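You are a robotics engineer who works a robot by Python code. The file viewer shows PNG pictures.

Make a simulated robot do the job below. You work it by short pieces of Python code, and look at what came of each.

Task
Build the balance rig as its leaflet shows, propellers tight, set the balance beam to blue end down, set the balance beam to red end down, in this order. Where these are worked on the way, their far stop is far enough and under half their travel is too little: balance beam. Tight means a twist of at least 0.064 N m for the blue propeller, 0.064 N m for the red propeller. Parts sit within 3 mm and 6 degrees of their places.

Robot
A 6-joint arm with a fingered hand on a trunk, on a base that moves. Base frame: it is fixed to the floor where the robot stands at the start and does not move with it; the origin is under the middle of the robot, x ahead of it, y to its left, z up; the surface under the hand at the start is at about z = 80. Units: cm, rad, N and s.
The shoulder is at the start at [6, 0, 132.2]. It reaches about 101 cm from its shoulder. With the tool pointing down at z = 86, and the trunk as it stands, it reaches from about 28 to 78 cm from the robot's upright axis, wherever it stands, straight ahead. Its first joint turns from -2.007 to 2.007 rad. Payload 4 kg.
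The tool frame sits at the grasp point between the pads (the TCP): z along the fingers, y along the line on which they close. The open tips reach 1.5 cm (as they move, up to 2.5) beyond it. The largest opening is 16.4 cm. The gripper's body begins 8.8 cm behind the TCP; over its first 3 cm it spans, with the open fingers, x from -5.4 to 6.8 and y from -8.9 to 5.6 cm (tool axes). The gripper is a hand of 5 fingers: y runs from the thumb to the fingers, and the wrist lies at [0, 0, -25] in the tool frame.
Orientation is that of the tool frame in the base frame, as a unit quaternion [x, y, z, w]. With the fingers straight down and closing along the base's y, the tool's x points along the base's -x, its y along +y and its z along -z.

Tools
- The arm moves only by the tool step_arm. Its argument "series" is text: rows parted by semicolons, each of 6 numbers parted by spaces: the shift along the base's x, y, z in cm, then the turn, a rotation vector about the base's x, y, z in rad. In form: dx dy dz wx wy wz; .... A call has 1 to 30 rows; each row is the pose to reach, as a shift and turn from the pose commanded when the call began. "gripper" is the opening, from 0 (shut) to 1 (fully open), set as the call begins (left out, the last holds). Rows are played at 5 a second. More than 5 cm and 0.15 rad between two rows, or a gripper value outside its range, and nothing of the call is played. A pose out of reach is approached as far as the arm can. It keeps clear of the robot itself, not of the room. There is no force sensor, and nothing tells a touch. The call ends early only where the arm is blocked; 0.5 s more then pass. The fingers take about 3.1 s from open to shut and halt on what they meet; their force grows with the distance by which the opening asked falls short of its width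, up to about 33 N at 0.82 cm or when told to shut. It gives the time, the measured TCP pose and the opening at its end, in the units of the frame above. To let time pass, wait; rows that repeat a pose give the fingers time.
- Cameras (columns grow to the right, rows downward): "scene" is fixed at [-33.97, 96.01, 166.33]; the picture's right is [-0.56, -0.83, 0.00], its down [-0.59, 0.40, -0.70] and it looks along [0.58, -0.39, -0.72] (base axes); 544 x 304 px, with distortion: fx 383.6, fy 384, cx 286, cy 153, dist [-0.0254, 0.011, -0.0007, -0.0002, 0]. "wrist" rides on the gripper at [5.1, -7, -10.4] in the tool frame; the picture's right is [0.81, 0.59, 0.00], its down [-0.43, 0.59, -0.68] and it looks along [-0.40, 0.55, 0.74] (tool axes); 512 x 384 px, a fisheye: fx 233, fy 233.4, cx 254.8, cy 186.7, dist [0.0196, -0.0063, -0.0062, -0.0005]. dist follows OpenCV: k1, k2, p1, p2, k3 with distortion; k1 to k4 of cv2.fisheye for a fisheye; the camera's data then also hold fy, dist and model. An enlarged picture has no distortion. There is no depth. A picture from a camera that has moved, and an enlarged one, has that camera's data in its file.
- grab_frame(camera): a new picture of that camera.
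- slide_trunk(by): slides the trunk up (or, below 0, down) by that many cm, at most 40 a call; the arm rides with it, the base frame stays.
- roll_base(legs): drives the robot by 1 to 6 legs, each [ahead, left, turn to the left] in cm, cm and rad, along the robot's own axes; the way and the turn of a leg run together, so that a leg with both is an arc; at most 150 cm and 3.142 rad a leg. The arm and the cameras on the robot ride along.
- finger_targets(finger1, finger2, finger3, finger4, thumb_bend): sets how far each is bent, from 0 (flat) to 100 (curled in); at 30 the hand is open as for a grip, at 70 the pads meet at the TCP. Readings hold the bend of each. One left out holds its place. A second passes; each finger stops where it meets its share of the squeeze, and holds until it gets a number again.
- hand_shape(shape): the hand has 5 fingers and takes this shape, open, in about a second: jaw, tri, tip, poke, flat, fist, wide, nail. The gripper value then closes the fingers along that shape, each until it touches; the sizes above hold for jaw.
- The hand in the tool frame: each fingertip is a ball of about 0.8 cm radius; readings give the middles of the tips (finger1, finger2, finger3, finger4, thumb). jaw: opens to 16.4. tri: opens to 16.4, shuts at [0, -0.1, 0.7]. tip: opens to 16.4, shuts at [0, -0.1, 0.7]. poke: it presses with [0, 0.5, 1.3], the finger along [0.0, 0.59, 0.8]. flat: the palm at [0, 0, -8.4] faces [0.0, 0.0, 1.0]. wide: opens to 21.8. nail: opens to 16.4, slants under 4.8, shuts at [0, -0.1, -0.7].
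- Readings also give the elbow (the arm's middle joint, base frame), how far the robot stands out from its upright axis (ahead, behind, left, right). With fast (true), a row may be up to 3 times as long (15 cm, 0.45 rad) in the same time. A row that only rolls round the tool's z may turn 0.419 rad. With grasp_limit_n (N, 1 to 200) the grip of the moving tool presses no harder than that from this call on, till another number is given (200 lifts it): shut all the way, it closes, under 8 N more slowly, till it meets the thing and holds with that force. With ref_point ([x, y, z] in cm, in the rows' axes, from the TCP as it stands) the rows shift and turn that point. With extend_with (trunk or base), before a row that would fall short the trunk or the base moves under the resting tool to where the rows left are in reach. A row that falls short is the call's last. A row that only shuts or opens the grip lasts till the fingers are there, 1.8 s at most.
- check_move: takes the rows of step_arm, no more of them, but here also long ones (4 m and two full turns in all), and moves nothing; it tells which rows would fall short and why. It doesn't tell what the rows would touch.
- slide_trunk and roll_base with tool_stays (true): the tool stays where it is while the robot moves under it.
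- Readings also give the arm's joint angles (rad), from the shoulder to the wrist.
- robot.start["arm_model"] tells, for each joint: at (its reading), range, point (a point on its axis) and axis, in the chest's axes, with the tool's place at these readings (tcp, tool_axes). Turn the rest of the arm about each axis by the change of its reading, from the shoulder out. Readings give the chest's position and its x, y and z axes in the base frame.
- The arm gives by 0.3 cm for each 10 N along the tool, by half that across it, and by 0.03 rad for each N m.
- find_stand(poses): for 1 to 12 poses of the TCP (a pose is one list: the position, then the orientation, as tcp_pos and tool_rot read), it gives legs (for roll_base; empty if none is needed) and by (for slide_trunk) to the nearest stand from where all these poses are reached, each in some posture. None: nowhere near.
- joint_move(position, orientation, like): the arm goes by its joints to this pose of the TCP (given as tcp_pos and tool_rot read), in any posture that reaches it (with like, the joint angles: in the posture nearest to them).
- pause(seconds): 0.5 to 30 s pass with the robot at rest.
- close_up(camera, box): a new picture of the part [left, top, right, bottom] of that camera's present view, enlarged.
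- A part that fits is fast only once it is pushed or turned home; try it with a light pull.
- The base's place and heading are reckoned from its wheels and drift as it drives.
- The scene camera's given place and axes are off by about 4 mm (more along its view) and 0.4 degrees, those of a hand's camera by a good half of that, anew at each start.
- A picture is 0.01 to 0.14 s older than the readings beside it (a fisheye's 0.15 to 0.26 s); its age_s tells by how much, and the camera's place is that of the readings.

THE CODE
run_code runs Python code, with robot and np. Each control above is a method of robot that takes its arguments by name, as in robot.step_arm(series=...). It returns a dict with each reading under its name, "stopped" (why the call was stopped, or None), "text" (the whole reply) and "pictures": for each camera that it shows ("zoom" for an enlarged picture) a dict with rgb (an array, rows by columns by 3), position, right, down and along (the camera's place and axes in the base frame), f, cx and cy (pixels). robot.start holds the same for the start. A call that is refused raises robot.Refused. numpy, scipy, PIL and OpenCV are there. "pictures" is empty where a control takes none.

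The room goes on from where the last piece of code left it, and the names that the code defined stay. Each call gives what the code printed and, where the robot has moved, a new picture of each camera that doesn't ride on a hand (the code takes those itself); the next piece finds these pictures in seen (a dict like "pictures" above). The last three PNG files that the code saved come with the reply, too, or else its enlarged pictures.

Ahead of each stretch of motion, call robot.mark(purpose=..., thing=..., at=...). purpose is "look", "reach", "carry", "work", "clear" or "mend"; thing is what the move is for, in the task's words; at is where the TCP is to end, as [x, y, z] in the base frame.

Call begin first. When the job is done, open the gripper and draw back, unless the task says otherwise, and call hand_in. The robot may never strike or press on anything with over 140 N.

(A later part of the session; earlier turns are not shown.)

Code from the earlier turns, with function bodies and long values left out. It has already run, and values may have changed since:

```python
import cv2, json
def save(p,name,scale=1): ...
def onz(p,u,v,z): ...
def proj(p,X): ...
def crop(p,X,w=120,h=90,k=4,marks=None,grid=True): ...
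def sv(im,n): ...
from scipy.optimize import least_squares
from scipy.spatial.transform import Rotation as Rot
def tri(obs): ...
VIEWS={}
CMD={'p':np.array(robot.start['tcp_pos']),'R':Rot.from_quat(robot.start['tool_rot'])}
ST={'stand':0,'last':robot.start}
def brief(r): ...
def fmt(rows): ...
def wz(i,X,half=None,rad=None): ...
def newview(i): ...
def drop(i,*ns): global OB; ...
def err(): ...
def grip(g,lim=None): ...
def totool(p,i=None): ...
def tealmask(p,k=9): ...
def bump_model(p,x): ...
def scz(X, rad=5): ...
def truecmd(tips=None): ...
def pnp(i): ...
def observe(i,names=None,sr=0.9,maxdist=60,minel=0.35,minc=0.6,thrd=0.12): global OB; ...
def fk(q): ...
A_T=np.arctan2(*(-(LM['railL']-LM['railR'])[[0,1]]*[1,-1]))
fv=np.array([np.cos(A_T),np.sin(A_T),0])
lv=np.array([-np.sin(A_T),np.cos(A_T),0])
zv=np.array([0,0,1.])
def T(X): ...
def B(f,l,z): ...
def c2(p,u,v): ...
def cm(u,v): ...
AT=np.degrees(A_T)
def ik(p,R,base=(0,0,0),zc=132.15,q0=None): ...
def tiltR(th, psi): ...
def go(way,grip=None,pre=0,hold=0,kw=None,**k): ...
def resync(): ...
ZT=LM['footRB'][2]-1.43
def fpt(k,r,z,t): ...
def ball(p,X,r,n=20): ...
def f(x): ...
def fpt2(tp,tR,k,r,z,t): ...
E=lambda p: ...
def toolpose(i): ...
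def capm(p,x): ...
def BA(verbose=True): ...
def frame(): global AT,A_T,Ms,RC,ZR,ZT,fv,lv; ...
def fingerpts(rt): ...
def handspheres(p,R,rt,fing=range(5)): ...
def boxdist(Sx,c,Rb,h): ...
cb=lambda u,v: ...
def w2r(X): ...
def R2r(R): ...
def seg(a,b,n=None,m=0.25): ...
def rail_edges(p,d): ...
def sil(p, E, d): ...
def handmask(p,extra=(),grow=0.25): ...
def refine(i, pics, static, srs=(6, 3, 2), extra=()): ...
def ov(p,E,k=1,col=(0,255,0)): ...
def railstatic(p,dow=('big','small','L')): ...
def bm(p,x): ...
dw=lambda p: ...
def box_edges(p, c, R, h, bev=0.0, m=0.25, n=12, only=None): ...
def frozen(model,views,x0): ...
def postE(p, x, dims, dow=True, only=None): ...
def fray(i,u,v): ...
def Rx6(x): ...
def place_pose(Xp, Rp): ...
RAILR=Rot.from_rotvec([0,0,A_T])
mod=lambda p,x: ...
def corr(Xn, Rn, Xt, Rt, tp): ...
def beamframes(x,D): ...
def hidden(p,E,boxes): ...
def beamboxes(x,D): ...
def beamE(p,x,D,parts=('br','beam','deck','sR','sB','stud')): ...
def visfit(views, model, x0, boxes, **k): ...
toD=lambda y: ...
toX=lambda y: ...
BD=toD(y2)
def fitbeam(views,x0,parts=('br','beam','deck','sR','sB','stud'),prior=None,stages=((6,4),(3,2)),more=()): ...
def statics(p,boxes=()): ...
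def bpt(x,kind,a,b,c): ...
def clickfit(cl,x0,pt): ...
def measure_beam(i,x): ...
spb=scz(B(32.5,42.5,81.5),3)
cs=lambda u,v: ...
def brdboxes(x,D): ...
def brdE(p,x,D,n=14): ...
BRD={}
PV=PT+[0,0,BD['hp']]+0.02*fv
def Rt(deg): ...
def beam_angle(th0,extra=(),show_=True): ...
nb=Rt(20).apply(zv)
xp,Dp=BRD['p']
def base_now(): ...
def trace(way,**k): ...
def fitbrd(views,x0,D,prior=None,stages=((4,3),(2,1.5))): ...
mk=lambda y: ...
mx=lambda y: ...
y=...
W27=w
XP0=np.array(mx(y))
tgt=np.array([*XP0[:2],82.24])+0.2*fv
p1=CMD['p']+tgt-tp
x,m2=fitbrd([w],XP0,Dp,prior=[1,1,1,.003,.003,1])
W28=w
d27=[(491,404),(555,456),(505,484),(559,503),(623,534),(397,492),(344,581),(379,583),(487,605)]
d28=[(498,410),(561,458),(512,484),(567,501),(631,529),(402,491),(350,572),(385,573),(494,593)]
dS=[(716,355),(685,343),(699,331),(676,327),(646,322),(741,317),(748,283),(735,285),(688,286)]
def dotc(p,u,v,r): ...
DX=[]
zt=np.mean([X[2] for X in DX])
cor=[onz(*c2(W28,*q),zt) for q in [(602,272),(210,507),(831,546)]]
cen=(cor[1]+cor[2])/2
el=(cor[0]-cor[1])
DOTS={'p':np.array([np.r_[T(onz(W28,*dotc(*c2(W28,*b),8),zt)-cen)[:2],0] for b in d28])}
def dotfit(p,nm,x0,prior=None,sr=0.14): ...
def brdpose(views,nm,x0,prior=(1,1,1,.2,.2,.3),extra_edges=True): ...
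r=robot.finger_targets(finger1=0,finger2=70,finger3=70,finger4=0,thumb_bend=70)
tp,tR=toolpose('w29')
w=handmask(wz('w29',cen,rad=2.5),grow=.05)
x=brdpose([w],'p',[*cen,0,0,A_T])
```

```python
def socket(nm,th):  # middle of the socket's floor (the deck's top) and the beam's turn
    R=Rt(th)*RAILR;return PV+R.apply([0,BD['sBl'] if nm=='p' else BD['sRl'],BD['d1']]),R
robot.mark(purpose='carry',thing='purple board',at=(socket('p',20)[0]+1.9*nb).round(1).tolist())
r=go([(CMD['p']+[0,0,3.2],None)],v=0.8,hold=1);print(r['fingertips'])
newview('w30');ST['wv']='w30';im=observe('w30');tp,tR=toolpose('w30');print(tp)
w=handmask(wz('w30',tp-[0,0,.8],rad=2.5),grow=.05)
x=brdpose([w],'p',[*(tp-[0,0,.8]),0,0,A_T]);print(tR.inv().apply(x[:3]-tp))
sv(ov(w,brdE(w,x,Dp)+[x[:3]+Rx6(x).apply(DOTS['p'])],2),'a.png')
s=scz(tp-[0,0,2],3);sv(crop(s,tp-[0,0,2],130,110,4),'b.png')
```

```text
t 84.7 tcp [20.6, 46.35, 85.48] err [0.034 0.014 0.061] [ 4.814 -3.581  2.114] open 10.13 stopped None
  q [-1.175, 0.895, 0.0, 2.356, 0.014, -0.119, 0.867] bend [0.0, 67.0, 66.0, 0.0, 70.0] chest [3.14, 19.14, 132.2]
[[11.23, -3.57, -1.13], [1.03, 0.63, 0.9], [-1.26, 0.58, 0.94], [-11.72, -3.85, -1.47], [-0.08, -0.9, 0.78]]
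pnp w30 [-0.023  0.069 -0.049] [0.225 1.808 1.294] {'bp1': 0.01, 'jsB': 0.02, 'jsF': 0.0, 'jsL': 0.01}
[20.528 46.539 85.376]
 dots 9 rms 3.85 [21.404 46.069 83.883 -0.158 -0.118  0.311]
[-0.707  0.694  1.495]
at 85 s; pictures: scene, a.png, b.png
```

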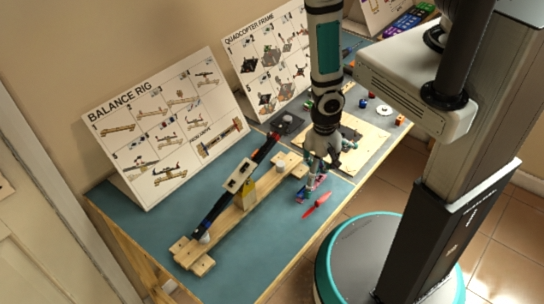

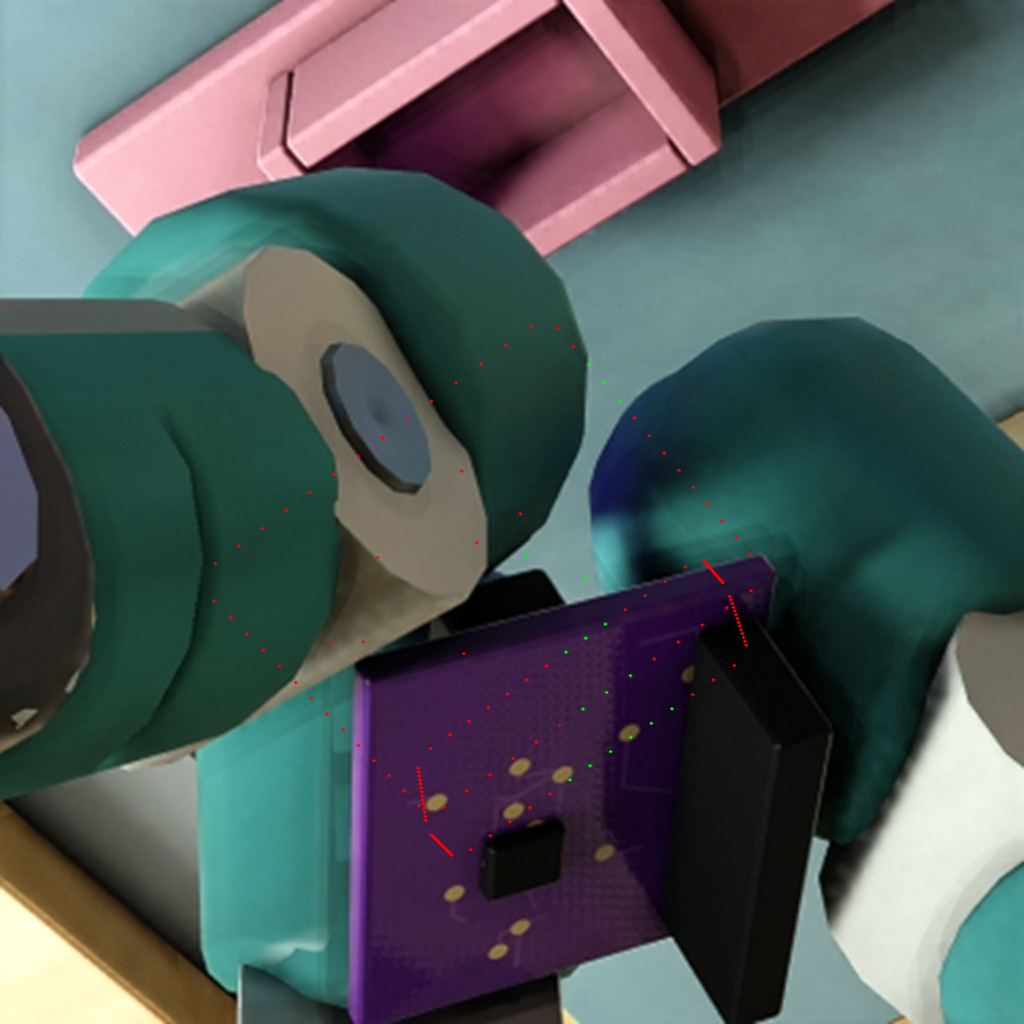

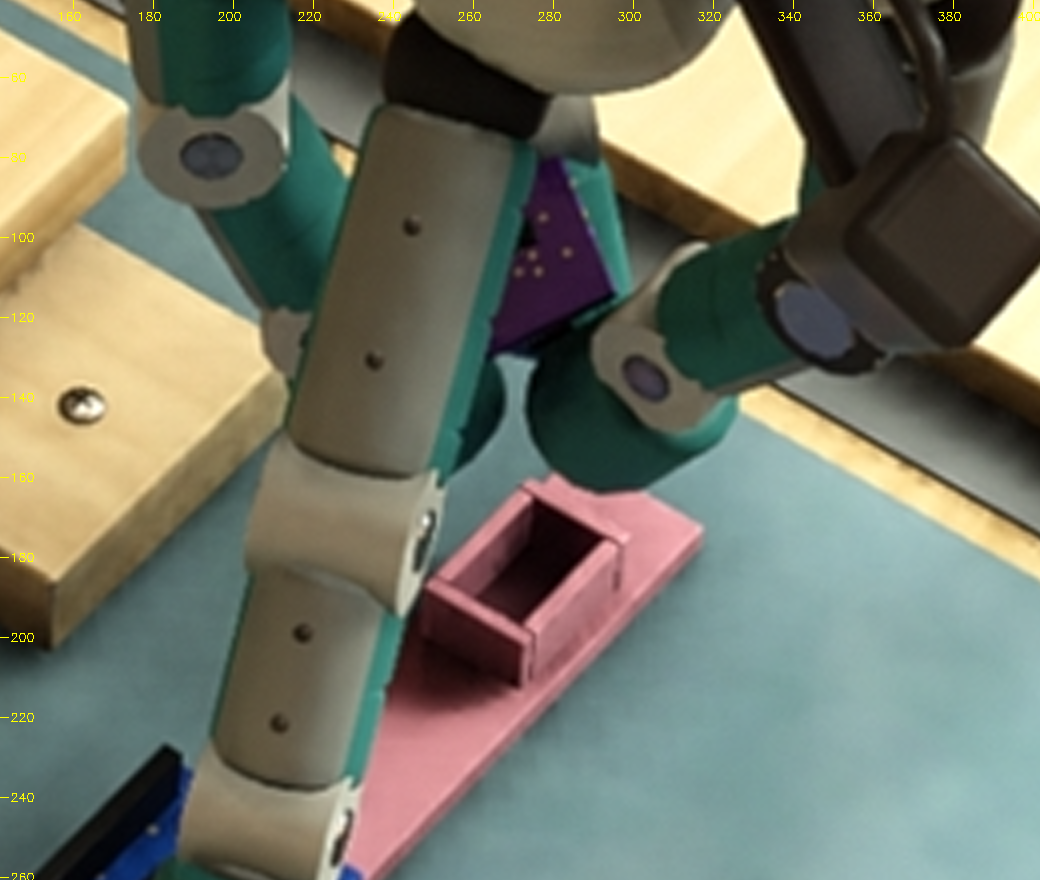

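```python
O=[(437,802),(519,767),(513,811),(562,774),(629,732),(454,893),(498,951),(519,927),(604,852)]
O=np.array([dotc(*c2(w,*q),8) for q in O])
c=proj(s,tp-[0,0,2]);cq=lambda u,v:(round(c[0]-130)+(u-1.5)/4,round(c[1]-110)+(v-1.5)/4)
OS={0:cq(567,252),1:cq(538,271),2:cq(532,255),3:cq(519,271),5:cq(543,217)}
def f(x):
    P=x[:3]+Rx6(x).apply(DOTS['p']);return np.r_[(proj(w,P)-O).ravel(),3*np.ravel([proj(s,P[k])-OS[k] for k in OS])]
s_=least_squares(f,[*(tp+[0,0,1]),0,0,A_T+0.8]);x=s_.x;print(x,np.abs(s_.fun).max())
Ri=tR.inv()*Rx6(x);print('in tool',tR.inv().apply(x[:3]-tp),'normal (T)',T(Rx6(x).apply([0,0,1])),'yaw',np.degrees(x[5])-AT,'T',T(x[:3]),T(tp))
XM=x
w2=handmask(wz('w30',x[:3],rad=3.2));w2.pop('mask');sv(ov(w2,brdE(w2,x,Dp),2),'a.png')
save(dict(rgb=VIEWS['w30']['rgb']),'b.png',2)
```

```text
[20.9   46.63  86.383 -0.366  0.212  1.201] 2.174694626149659
in tool [-0.018  0.387 -1.006] normal (T) [0.299 0.281 0.912] yaw 52.07243728728881 T [33.433 38.645 86.383] [33.051 38.664 85.376]
at 85 s; pictures: a.png, b.png
```

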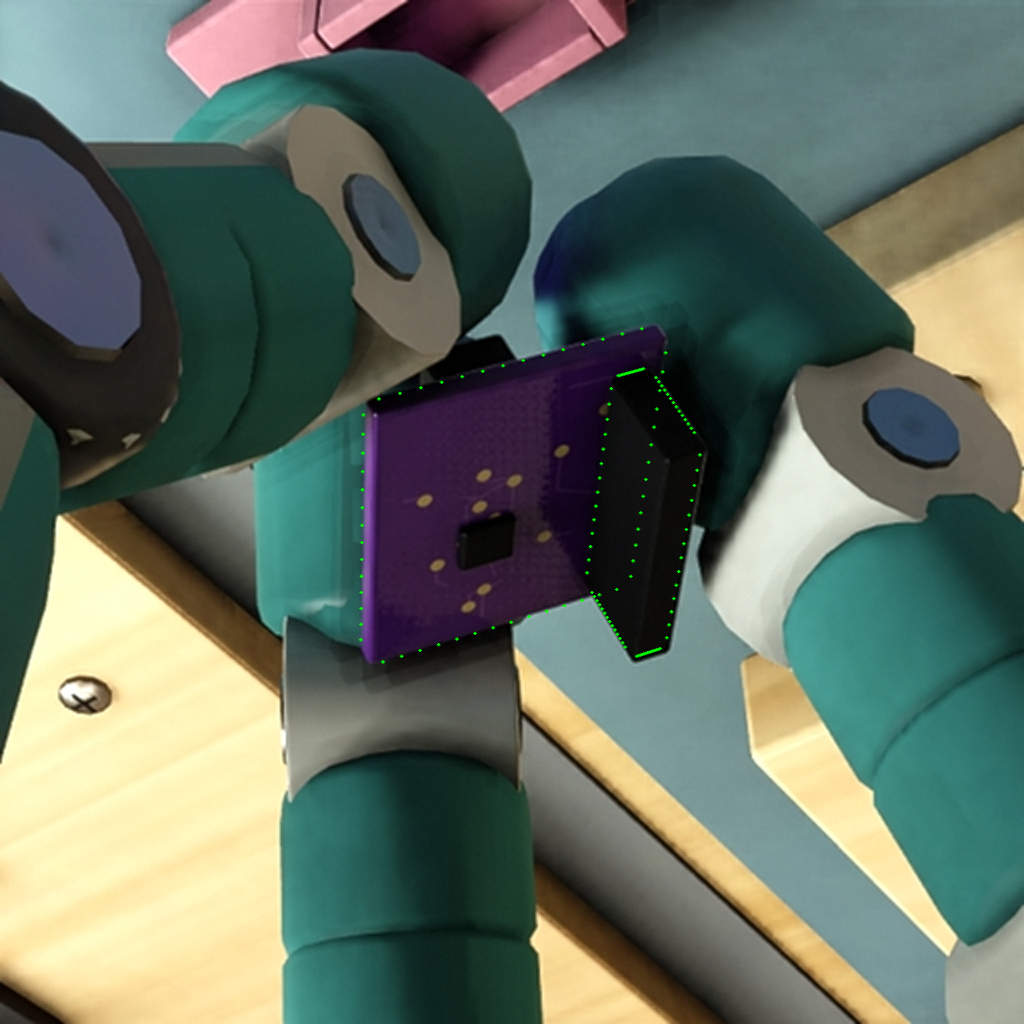

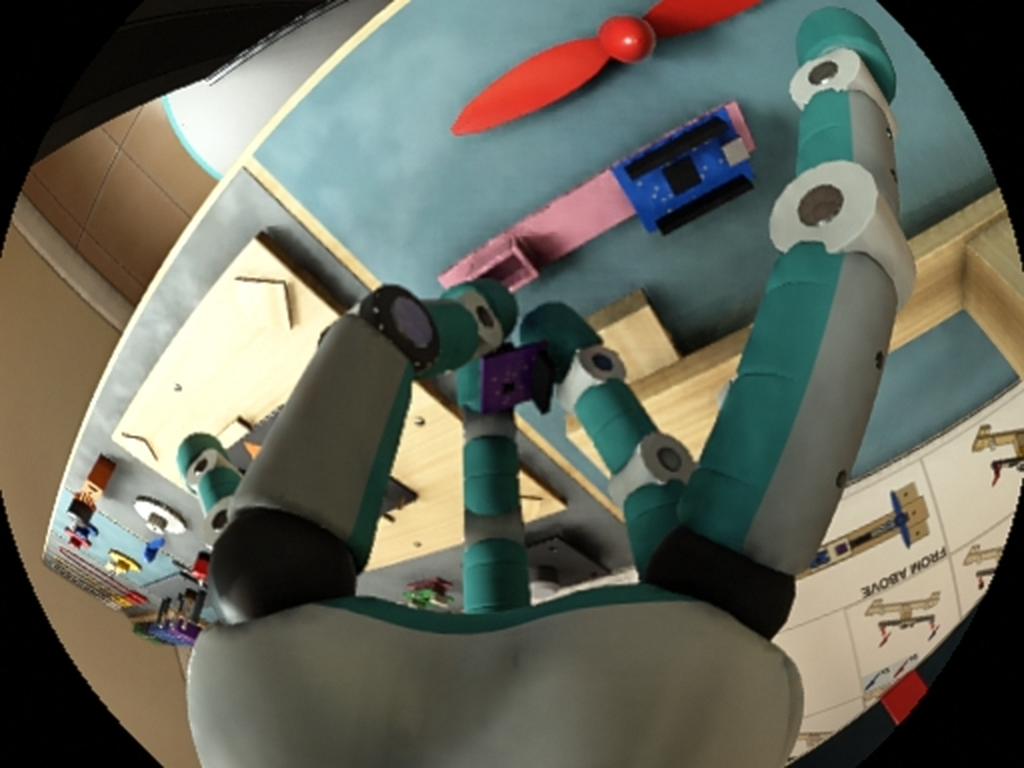

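```python
SPOT=B(31.5,64,ZT)
robot.mark(purpose='mend',thing='purple board',at=(SPOT+[0,0,2]).round(1).tolist())
p=CMD['p']
r=go([(p+[0,0,1.2]+2*lv,None),(w2r(SPOT+[0,0,6.5]-3*lv),None),(w2r(SPOT+[0,0,4.2]),None)],v=1.6,rnd=1.5,hold=1);print(r['fingertips'])
r=robot.finger_targets(finger1=62,finger4=62);brief(r);print(r['fingertips'])
newview('w31');ST['wv']='w31';tp,tR=toolpose('w31');print(tp)
w=wz('w31',tp+[0,0,0.3],rad=3.5);save(w,'a.png',2)
s=scz(tp,3);sv(crop(s,tp,130,110,4),'b.png')
```

```text
t 89.6 tcp [11.64, 70.3, 84.29] err [-0.157  0.136  0.064] [ 4.814 -3.581  2.114] open 10.13 stopped None
  q [-1.522, 1.07, 0.0, 1.703, -0.012, 0.36, 1.241] bend [0.0, 67.0, 66.0, 0.0, 70.0] chest [3.05, 19.18, 132.06]
[[11.23, -3.57, -1.13], [1.03, 0.63, 0.9], [-1.26, 0.58, 0.94], [-11.72, -3.85, -1.47], [-0.08, -0.9, 0.78]]
t 90.9 tcp [11.65, 70.26, 84.3] err [-0.147  0.096  0.074] [ 4.814 -3.581  2.114] open 6.31 stopped None
  q [-1.522, 1.068, 0.0, 1.705, -0.012, 0.36, 1.241] bend [34.0, 67.0, 66.0, 31.0, 70.0] chest [3.05, 19.18, 132.06]
[[7.55, -2.49, 0.91], [1.03, 0.63, 0.9], [-1.26, 0.58, 0.94], [-8.29, -2.61, 0.94], [-0.08, -0.9, 0.78]]
[11.623 70.281 84.114]
at 91 s; pictures: scene, a.png, b.png
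```

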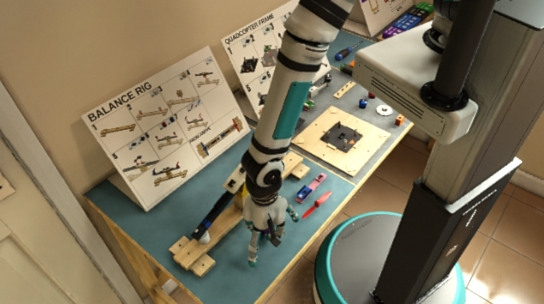

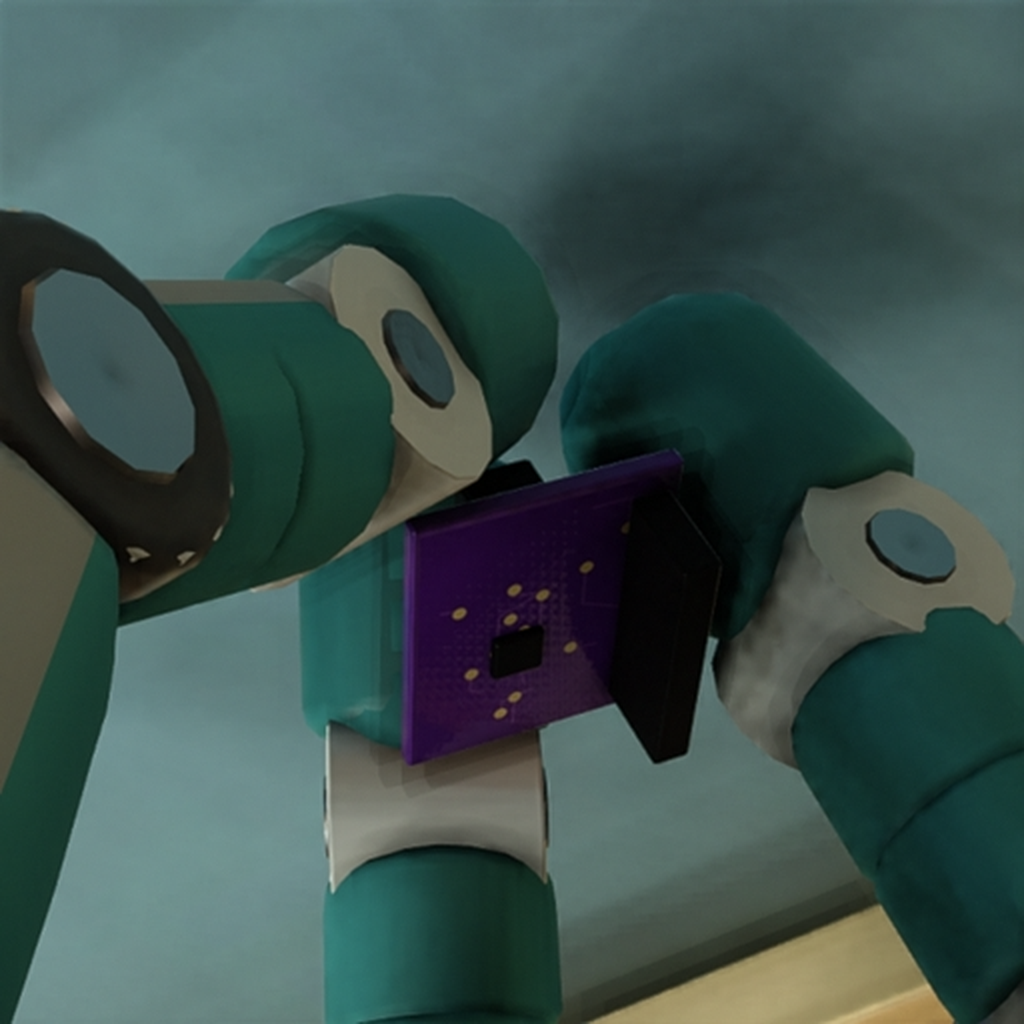

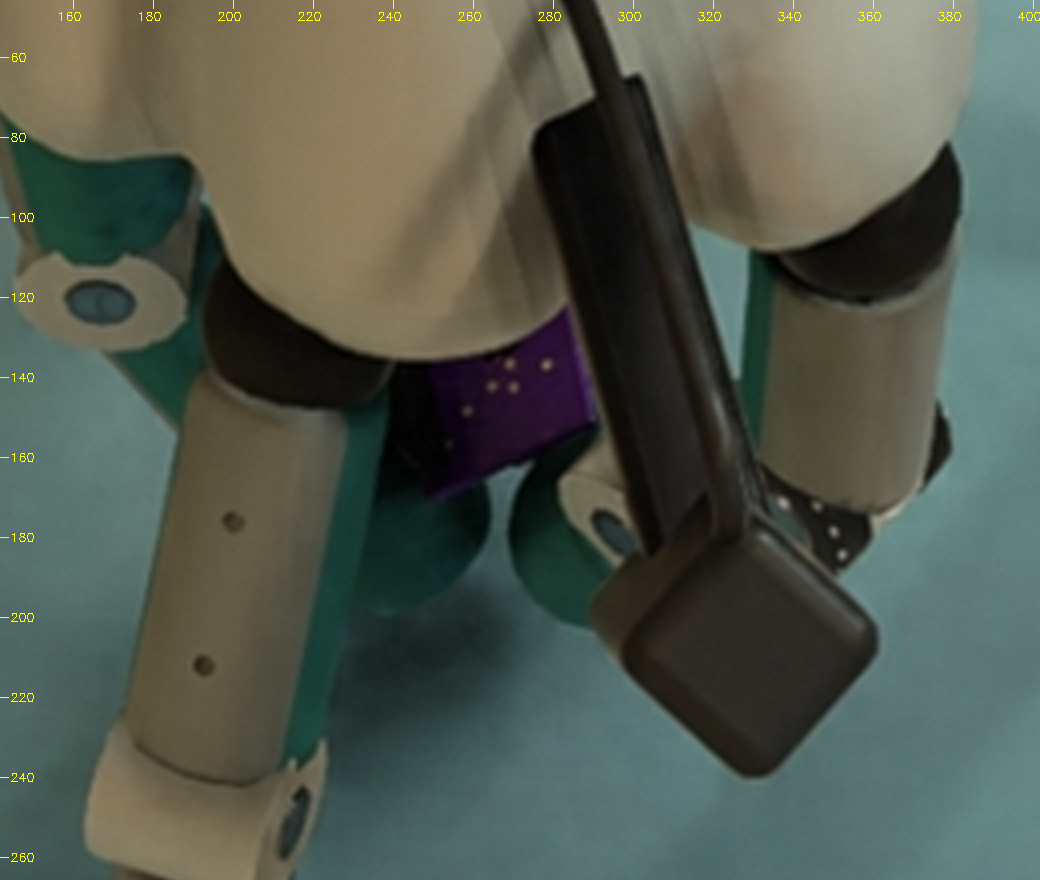

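```python
r=robot.finger_targets(finger1=62,finger4=62);brief(r);print(r['fingertips'])
newview('w32');ST['wv']='w32';tp,tR=toolpose('w32');print(tp)
save(dict(rgb=VIEWS['w32']['rgb']),'a.png',2)
```

```text
t 92.2 tcp [11.65, 70.25, 84.3] err [-0.147  0.086  0.074] [ 4.814 -3.581  2.114] open 1.92 stopped None
  q [-1.522, 1.068, 0.0, 1.705, -0.012, 0.36, 1.241] bend [56.0, 67.0, 66.0, 51.0, 71.0] chest [3.05, 19.18, 132.06]
[[3.36, -1.11, 0.86], [1.12, 0.64, 0.87], [-1.26, 0.58, 0.94], [-4.36, -1.41, 1.41], [0.05, -0.45, 0.37]]
[11.623 70.281 84.124]
at 93 s; pictures: scene, a.png
```

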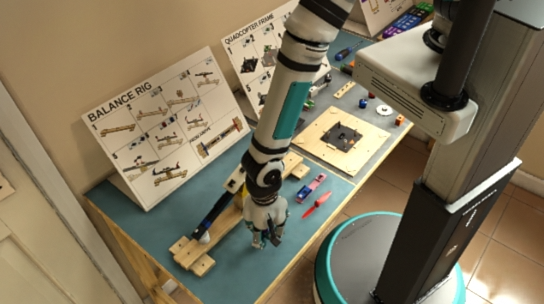

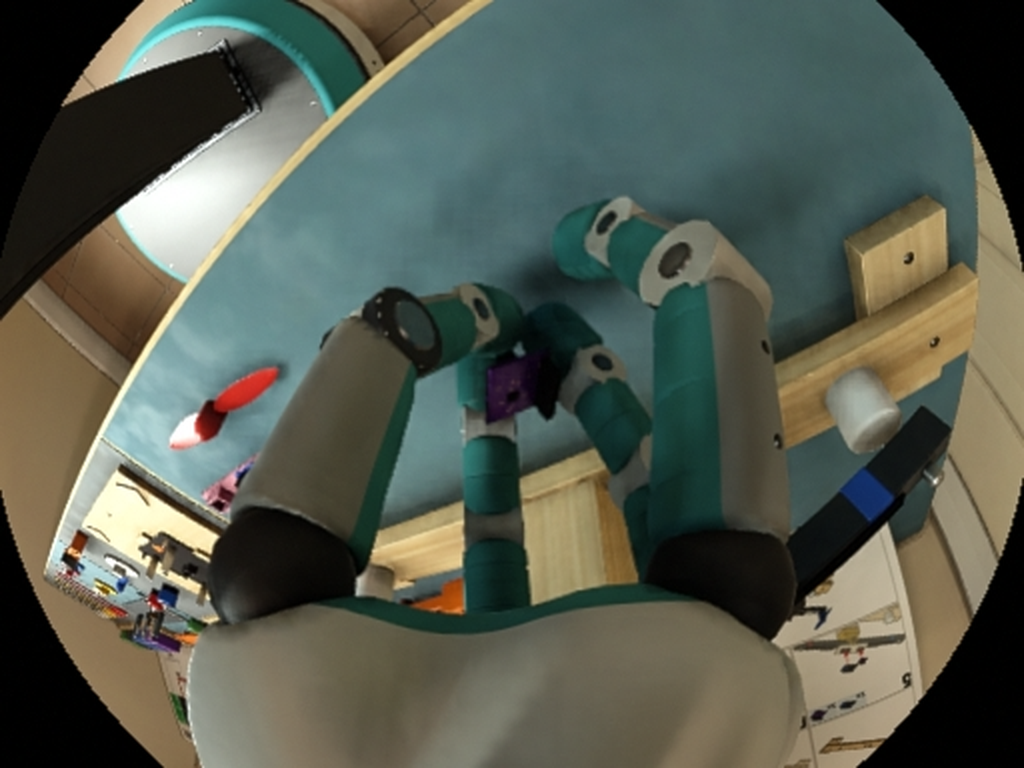

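```python
def look(i,rad=3.2,dz=0.3):
    newview(i);ST['wv']=i;tp,tR=toolpose(i);w=wz(i,tp+[0,0,dz],rad=rad);save(w,'a.png',2);print('tcp',tp,'tips',ST['last']['fingertips']);return w,tp,tR
r=robot.finger_targets(finger1=62,finger4=62,thumb_bend=67);brief(r)
w,tp,tR=look('w33')
```

```text
t 94.1 tcp [11.65, 70.25, 84.3] err [-0.147  0.086  0.074] [ 4.814 -3.581  2.114] open 0.91 stopped None
  q [-1.522, 1.068, 0.0, 1.705, -0.012, 0.36, 1.241] bend [62.0, 67.0, 66.0, 62.0, 67.0] chest [3.05, 19.18, 132.06]
tcp [11.623 70.281 84.114] tips [[2.3, -0.84, 0.64], [1.12, 0.64, 0.87], [-1.26, 0.58, 0.94], [-2.29, -0.86, 0.71], [-0.06, -1.43, 0.72]]
at 94 s; pictures: scene, a.png
```

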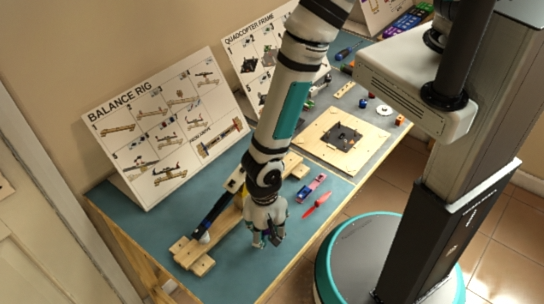

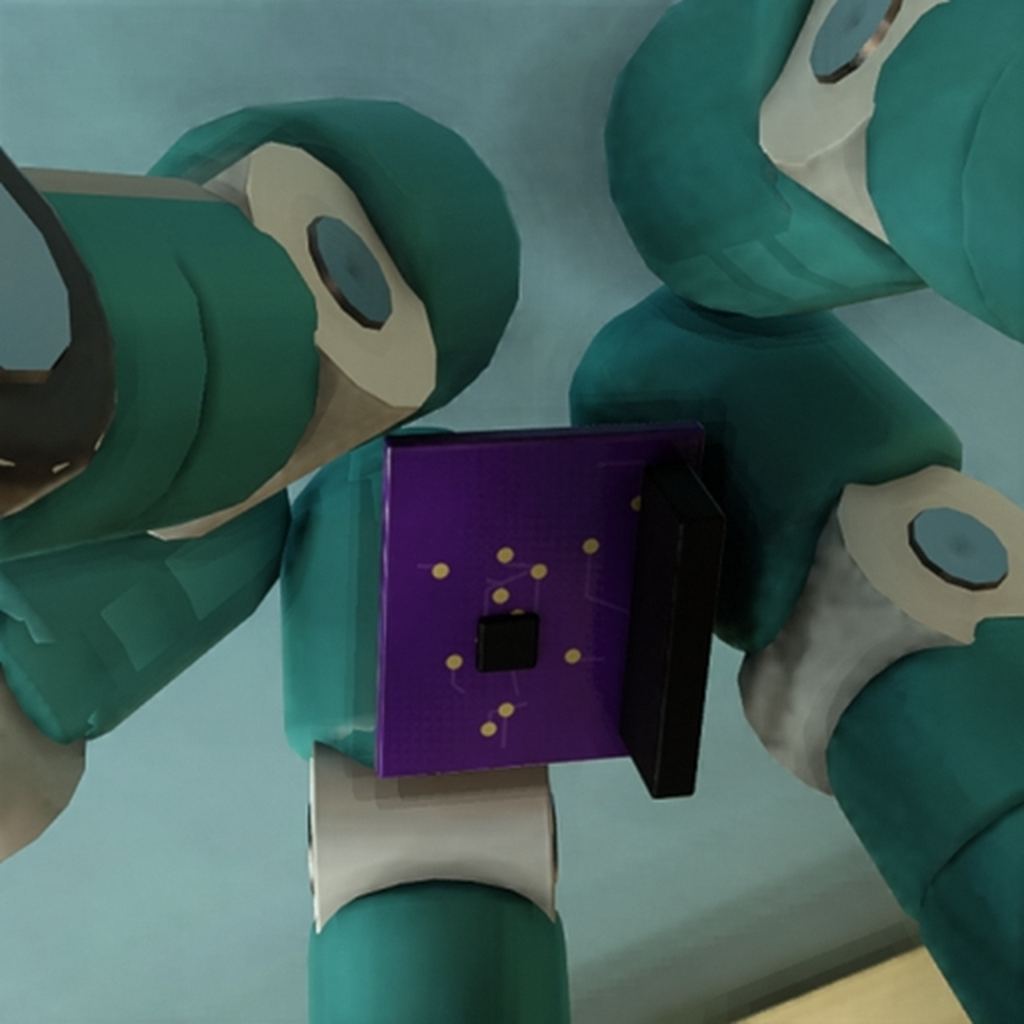

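```python
r=go([(CMD['p']-[0,0,84.2-ZT-1.9],None)],v=0.6,hold=1)
r=robot.finger_targets(finger1=63,finger2=64,finger3=64,finger4=63,thumb_bend=64);brief(r)
w,tp,tR=look('w34',dz=-0.3)
```

```text
t 95.6 tcp [11.81, 70.08, 81.84] err [ 0.013 -0.084 -0.112] [ 4.814 -3.581  2.114] open 0.91 stopped None
  q [-1.518, 1.126, 0.0, 1.67, -0.012, 0.337, 1.237] bend [62.0, 67.0, 66.0, 62.0, 67.0] chest [3.05, 19.18, 132.06]
t 96.9 tcp [11.8, 70.08, 81.85] err [ 0.003 -0.084 -0.102] [ 4.814 -3.581  2.114] open 1.03 stopped None
  q [-1.518, 1.126, 0.0, 1.67, -0.012, 0.337, 1.237] bend [63.0, 63.0, 62.0, 63.0, 64.0] chest [3.05, 19.18, 132.06]
tcp [11.787 70.271 81.852] tips [[2.12, -0.68, 0.7], [1.27, 1.79, 0.78], [-1.22, 1.85, 0.84], [-2.13, -0.75, 0.67], [0.03, -2.0, 0.7]]
at 97 s; pictures: scene, a.png
```

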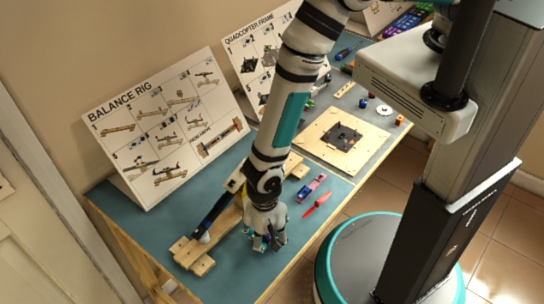

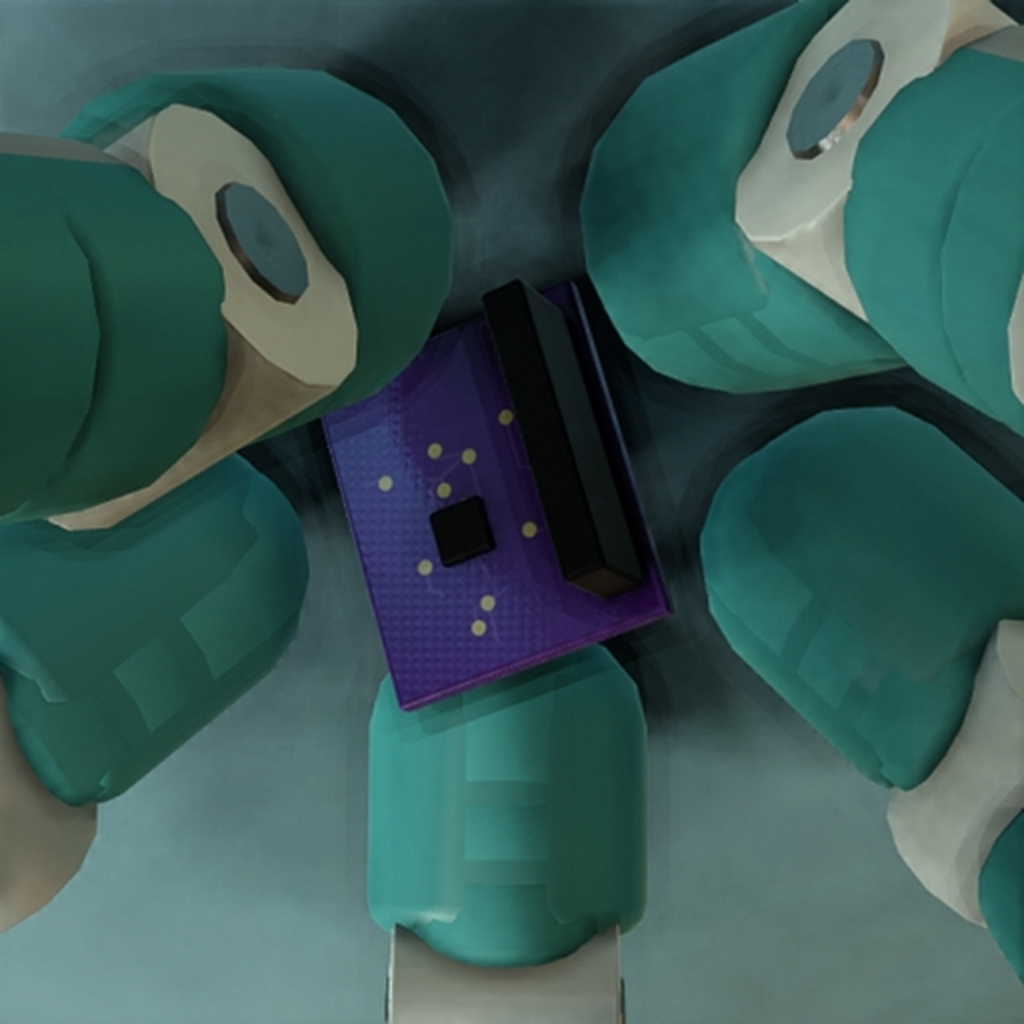

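```python
def dotpose(w,clicks,nm='p',inits=None,extra=()):
    idx=[k for k,c in enumerate(clicks) if c];O=np.array([dotc(*c2(w,*clicks[k]),7) for k in idx]);tp,tR=toolpose(w['vid']);best=None
    def f(x):
        R=Rot.from_rotvec(x[3:]);r=[(proj(w,x[:3]+R.apply(DOTS[nm][idx]))-O).ravel()]
        for q,u,v in extra: r.append(0.4*(proj(w,x[:3]+R.apply(q))-[(u-.5)/2,(v-.5)/2]))
        return np.concatenate(r)
    for a in np.arange(0,6.28,0.8):
        for t in ([0,0],[.7,0],[-.7,0],[0,.7],[0,-.7]):
            s_=least_squares(f,[*(tp-[0,0,.5]),*(Rot.from_rotvec([*t,0])*Rot.from_rotvec([0,0,a])).as_rotvec()])
            if best is None or s_.cost<best.cost: best=s_
    x=best.x;R=Rot.from_rotvec(x[3:]);print('res',np.abs(best.fun).max().round(2),'c',T(x[:3]-tp),'z',x[2]-ZT,'axes(T) f',T(R.apply([1,0,0])),'l',T(R.apply([0,1,0])),'n',T(R.apply([0,0,1])))
    return x[:3],R
def x6(c,R):
    n=R.apply([0,0,1]);ax=np.cross(zv,n);ang=np.arctan2(np.linalg.norm(ax),n[2]);rv=ax/(np.linalg.norm(ax)+1e-12)*ang
    return np.r_[c,rv[:2],(Rot.from_rotvec(-rv)*R).as_rotvec()[2]]
c,R=dotpose(w,[(385,483),(434,451),(443,490),(468,456),(505,417),(425,567),(478,628),(487,603),(529,530)],extra=[((.628,.99,.72),483,298),((.88,.99,.72),517,280),((.628,-.99,.72),564,578),((.88,-.99,.72),597,568),((-.99,-1.18,0),402,706),((.99,-1.18,0),668,606)])
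for q in [(-1,1.18,-.16),(1,1.18,-.16),(-1,-1.18,-.16),(1,-1.18,-.16),(-.33,.68,-1.1),(.33,.68,-1.1),(-.33,-.68,-1.1),(.33,-.68,-1.1)]: print(q,T(c+R.apply(q)-tp)[:2],round((c+R.apply(q))[2]-ZT,2))
sv(ov(w,brdE(w,x6(c,R),Dp),2),'a.png')
```

```text
res 1.07 c [ 0.03  -0.275 -0.824] z 1.0017906125114564 axes(T) f [0.142 0.99  0.008] l [-0.586  0.09  -0.805] n [-0.798  0.11   0.593]
(-1, 1.18, -0.16) [-0.676 -1.176] -0.05
(1, 1.18, -0.16) [-0.392  0.804] -0.04
(-1, -1.18, -0.16) [ 0.707 -1.389] 1.85
(1, -1.18, -0.16) [0.991 0.59 ] 1.87
(-0.33, 0.68, -1.1) [ 0.462 -0.661] -0.2
(0.33, 0.68, -1.1) [ 0.556 -0.008] -0.2
(-0.33, -0.68, -1.1) [ 1.259 -0.784] 0.89
(0.33, -0.68, -1.1) [ 1.353 -0.131] 0.9
at 97 s; pictures: a.png
```

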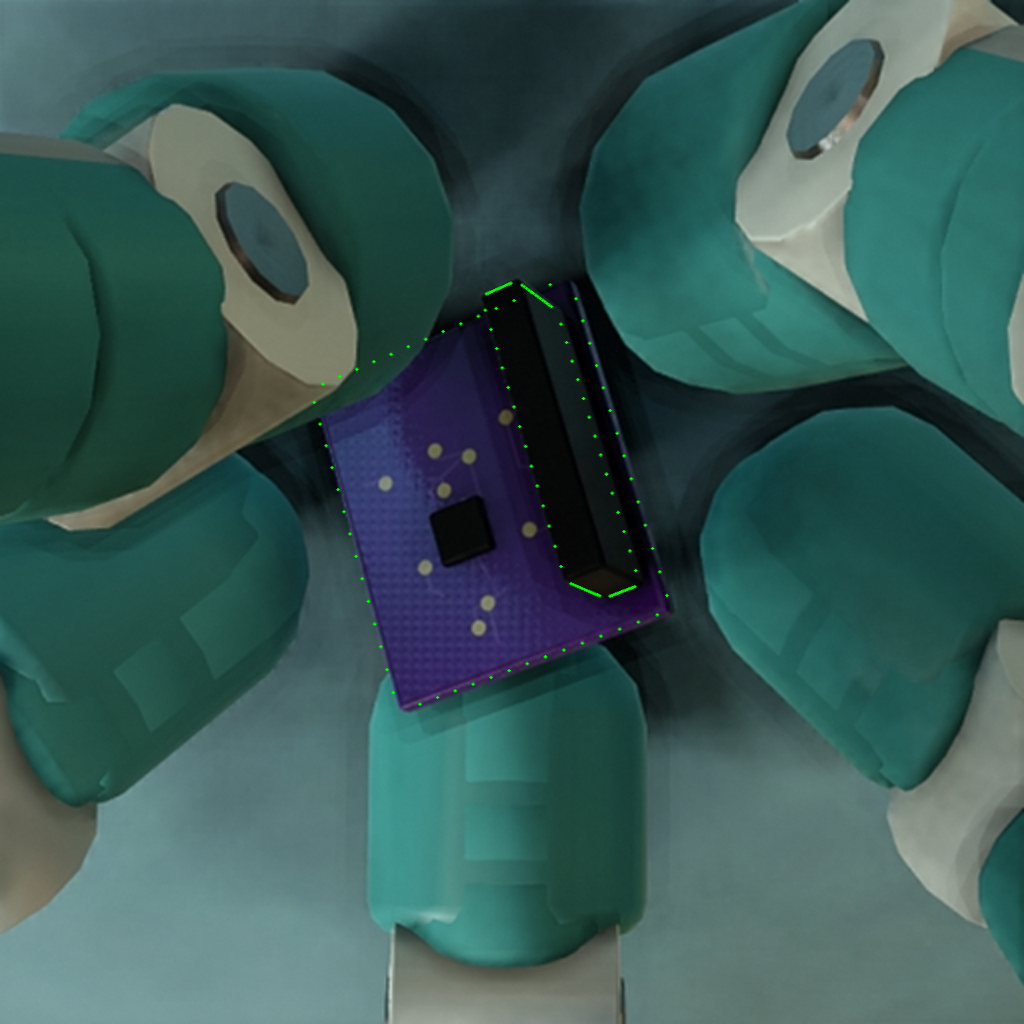

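```python
C34=c.copy();R34=R
r=robot.finger_targets(finger1=58,finger2=58,finger3=58,finger4=58);brief(r)
w,tp,tR=look('w35',dz=-0.5)
c,R=dotpose(w,[(385,470),(434,438),(443,477),(468,443),(505,404),(425,554),(478,615),(487,590),(529,517)]) if False else (c,R)
sv(ov(w,brdE(w,x6(c,R),Dp),2),'a.png')
```

```text
t 98.0 tcp [11.8, 70.08, 81.84] err [ 0.003 -0.084 -0.112] [ 4.814 -3.581  2.114] open 1.92 stopped None
  q [-1.518, 1.126, 0.0, 1.67, -0.012, 0.337, 1.237] bend [57.0, 57.0, 57.0, 57.0, 64.0] chest [3.05, 19.18, 132.06]
tcp [11.787 70.271 81.852] tips [[3.25, -1.12, 0.7], [1.97, 2.84, 0.68], [-2.03, 2.75, 0.68], [-3.27, -1.01, 0.71], [0.03, -2.0, 0.7]]
at 98 s; pictures: scene, a.png
```

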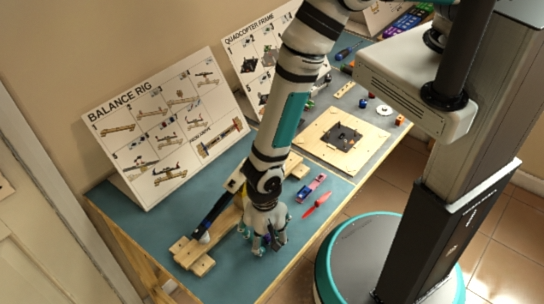

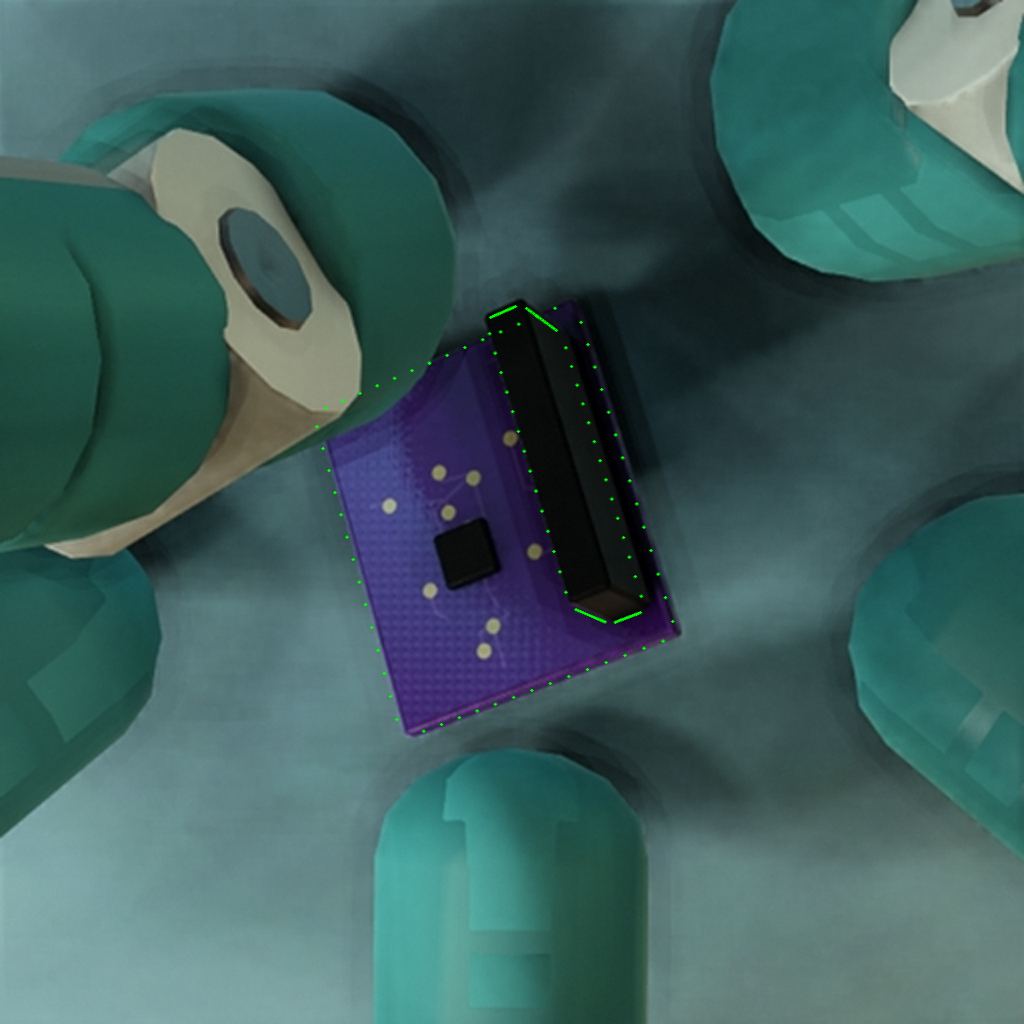

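```python
p=CMD['p']
r=go([(p+[0,0,1.25]-0.5*lv,None),(p+[0,0,1.25]-0.65*lv+1.4*fv,None)],v=0.6,rnd=0.3)
r=robot.finger_targets(thumb_bend=70);brief(r)
w,tp,tR=look('w36',dz=-1.5,rad=3.5)
```

```text
t 99.5 tcp [13.15, 69.87, 83.03] err [-0.175 -0.075 -0.172] [ 3.209 -2.387  2.114] open 1.92 stopped None
  q [-1.491, 1.094, 0.0, 1.695, -0.01, 0.346, 1.208] bend [57.0, 57.0, 57.0, 57.0, 64.0] chest [3.06, 19.18, 132.06]
t 100.5 tcp [13.15, 69.89, 83.05] err [-0.175 -0.055 -0.152] [ 4.814 -3.581  2.114] open 1.79 stopped None
  q [-1.491, 1.094, 0.0, 1.695, -0.012, 0.346, 1.21] bend [57.0, 57.0, 57.0, 57.0, 70.0] chest [3.06, 19.18, 132.06]
tcp [13.099 70.178 83.103] tips [[3.25, -1.12, 0.7], [1.97, 2.84, 0.68], [-1.98, 2.77, 0.63], [-3.27, -1.01, 0.71], [0.01, -0.75, 0.66]]
at 101 s; pictures: scene, a.png
```

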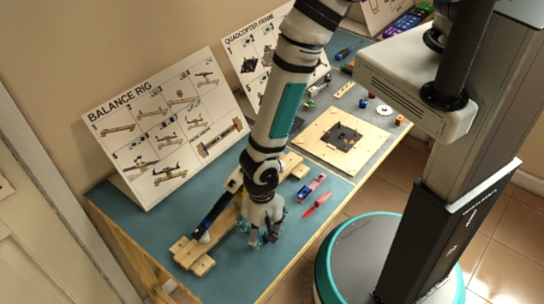

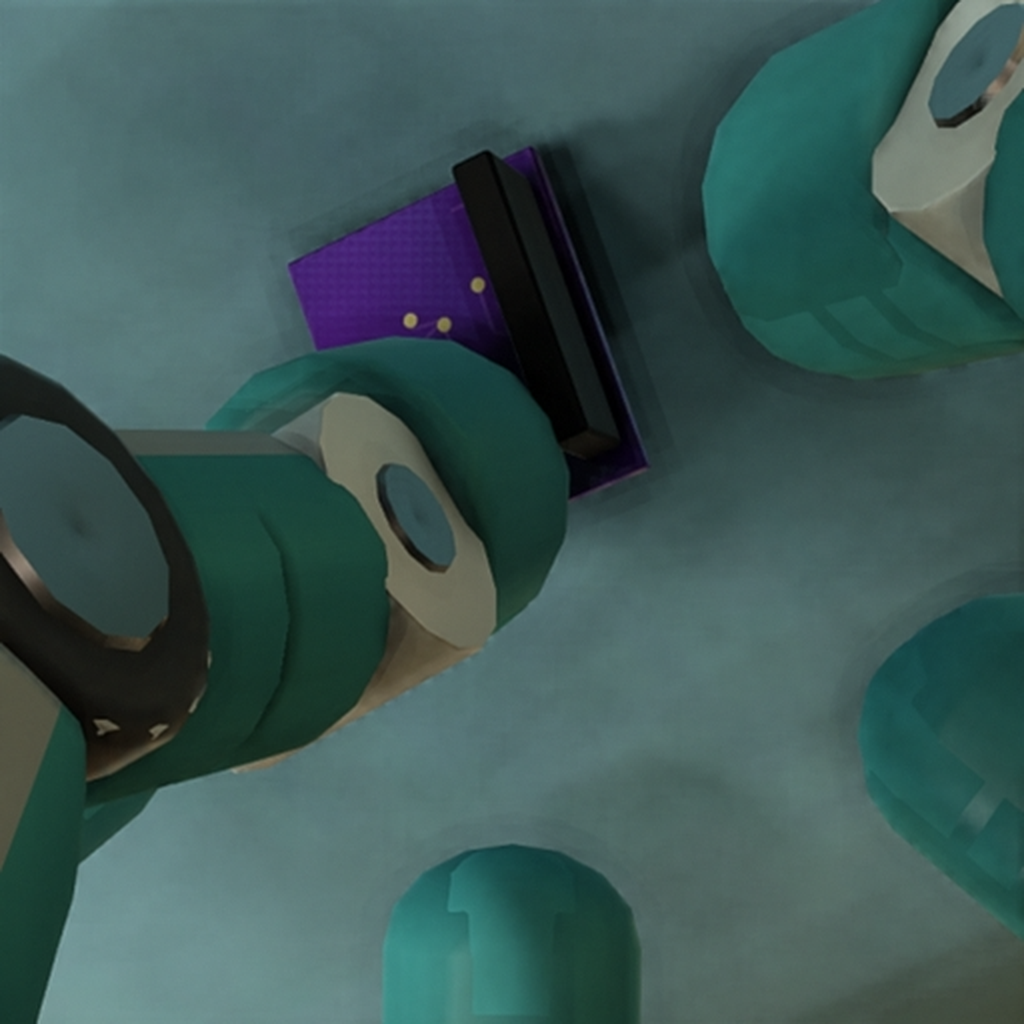

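```python
c,R=dotpose(w,[None,(410,320),None,(444,324),(478,285),None,None,None,None],extra=[((.628,.99,.72),453,166),((.88,.99,.72),487,151),((.628,-.99,.72),559,443),((.88,-.99,.72),589,428),((-.99,1.18,0),289,264),((.99,-1.18,0),645,466),((.99,1.18,0),531,148)])
print('moved',T(c-C34),(R*R34.inv()).as_rotvec(degrees=True),'thumb',T(tp+tR.apply(r['fingertips'][4])-c),)
print('thumb in board axes',R.inv().apply(tp+tR.apply(r['fingertips'][4])-c))
```

```text
res 1.4 c [-1.13   0.317 -1.968] z 1.1093787045964234 axes(T) f [ 0.154  0.988 -0.014] l [-0.704  0.1   -0.704] n [-0.694  0.118  0.71 ]
moved [0.07  0.126 0.108] [-2.506  8.662 -0.722] thumb [ 0.382 -0.307  1.305]
thumb in board axes [-0.262 -1.218  0.626]
at 101 s; pictures: none, as the robot has not moved
```

```python
p=CMD['p']
r=go([(p+0.65*fv-0.15*lv-[0,0,0.2],None)],v=0.2,hold=2)
w,tp,tR=look('w37',dz=-1.5,rad=3.5)
```

```text
t 102.0 tcp [13.92, 69.98, 82.94] err [-0.071 -0.008 -0.062] [ 4.814 -3.581  2.114] open 1.79 stopped None
  q [-1.477, 1.101, 0.0, 1.688, -0.01, 0.346, 1.194] bend [57.0, 57.0, 57.0, 57.0, 70.0] chest [3.07, 19.18, 132.06]
tcp [13.912 70.004 83.013] tips [[3.25, -1.12, 0.7], [1.97, 2.84, 0.68], [-1.98, 2.77, 0.63], [-3.27, -1.01, 0.71], [0.01, -0.75, 0.66]]
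at 102 s; pictures: scene, a.png
```

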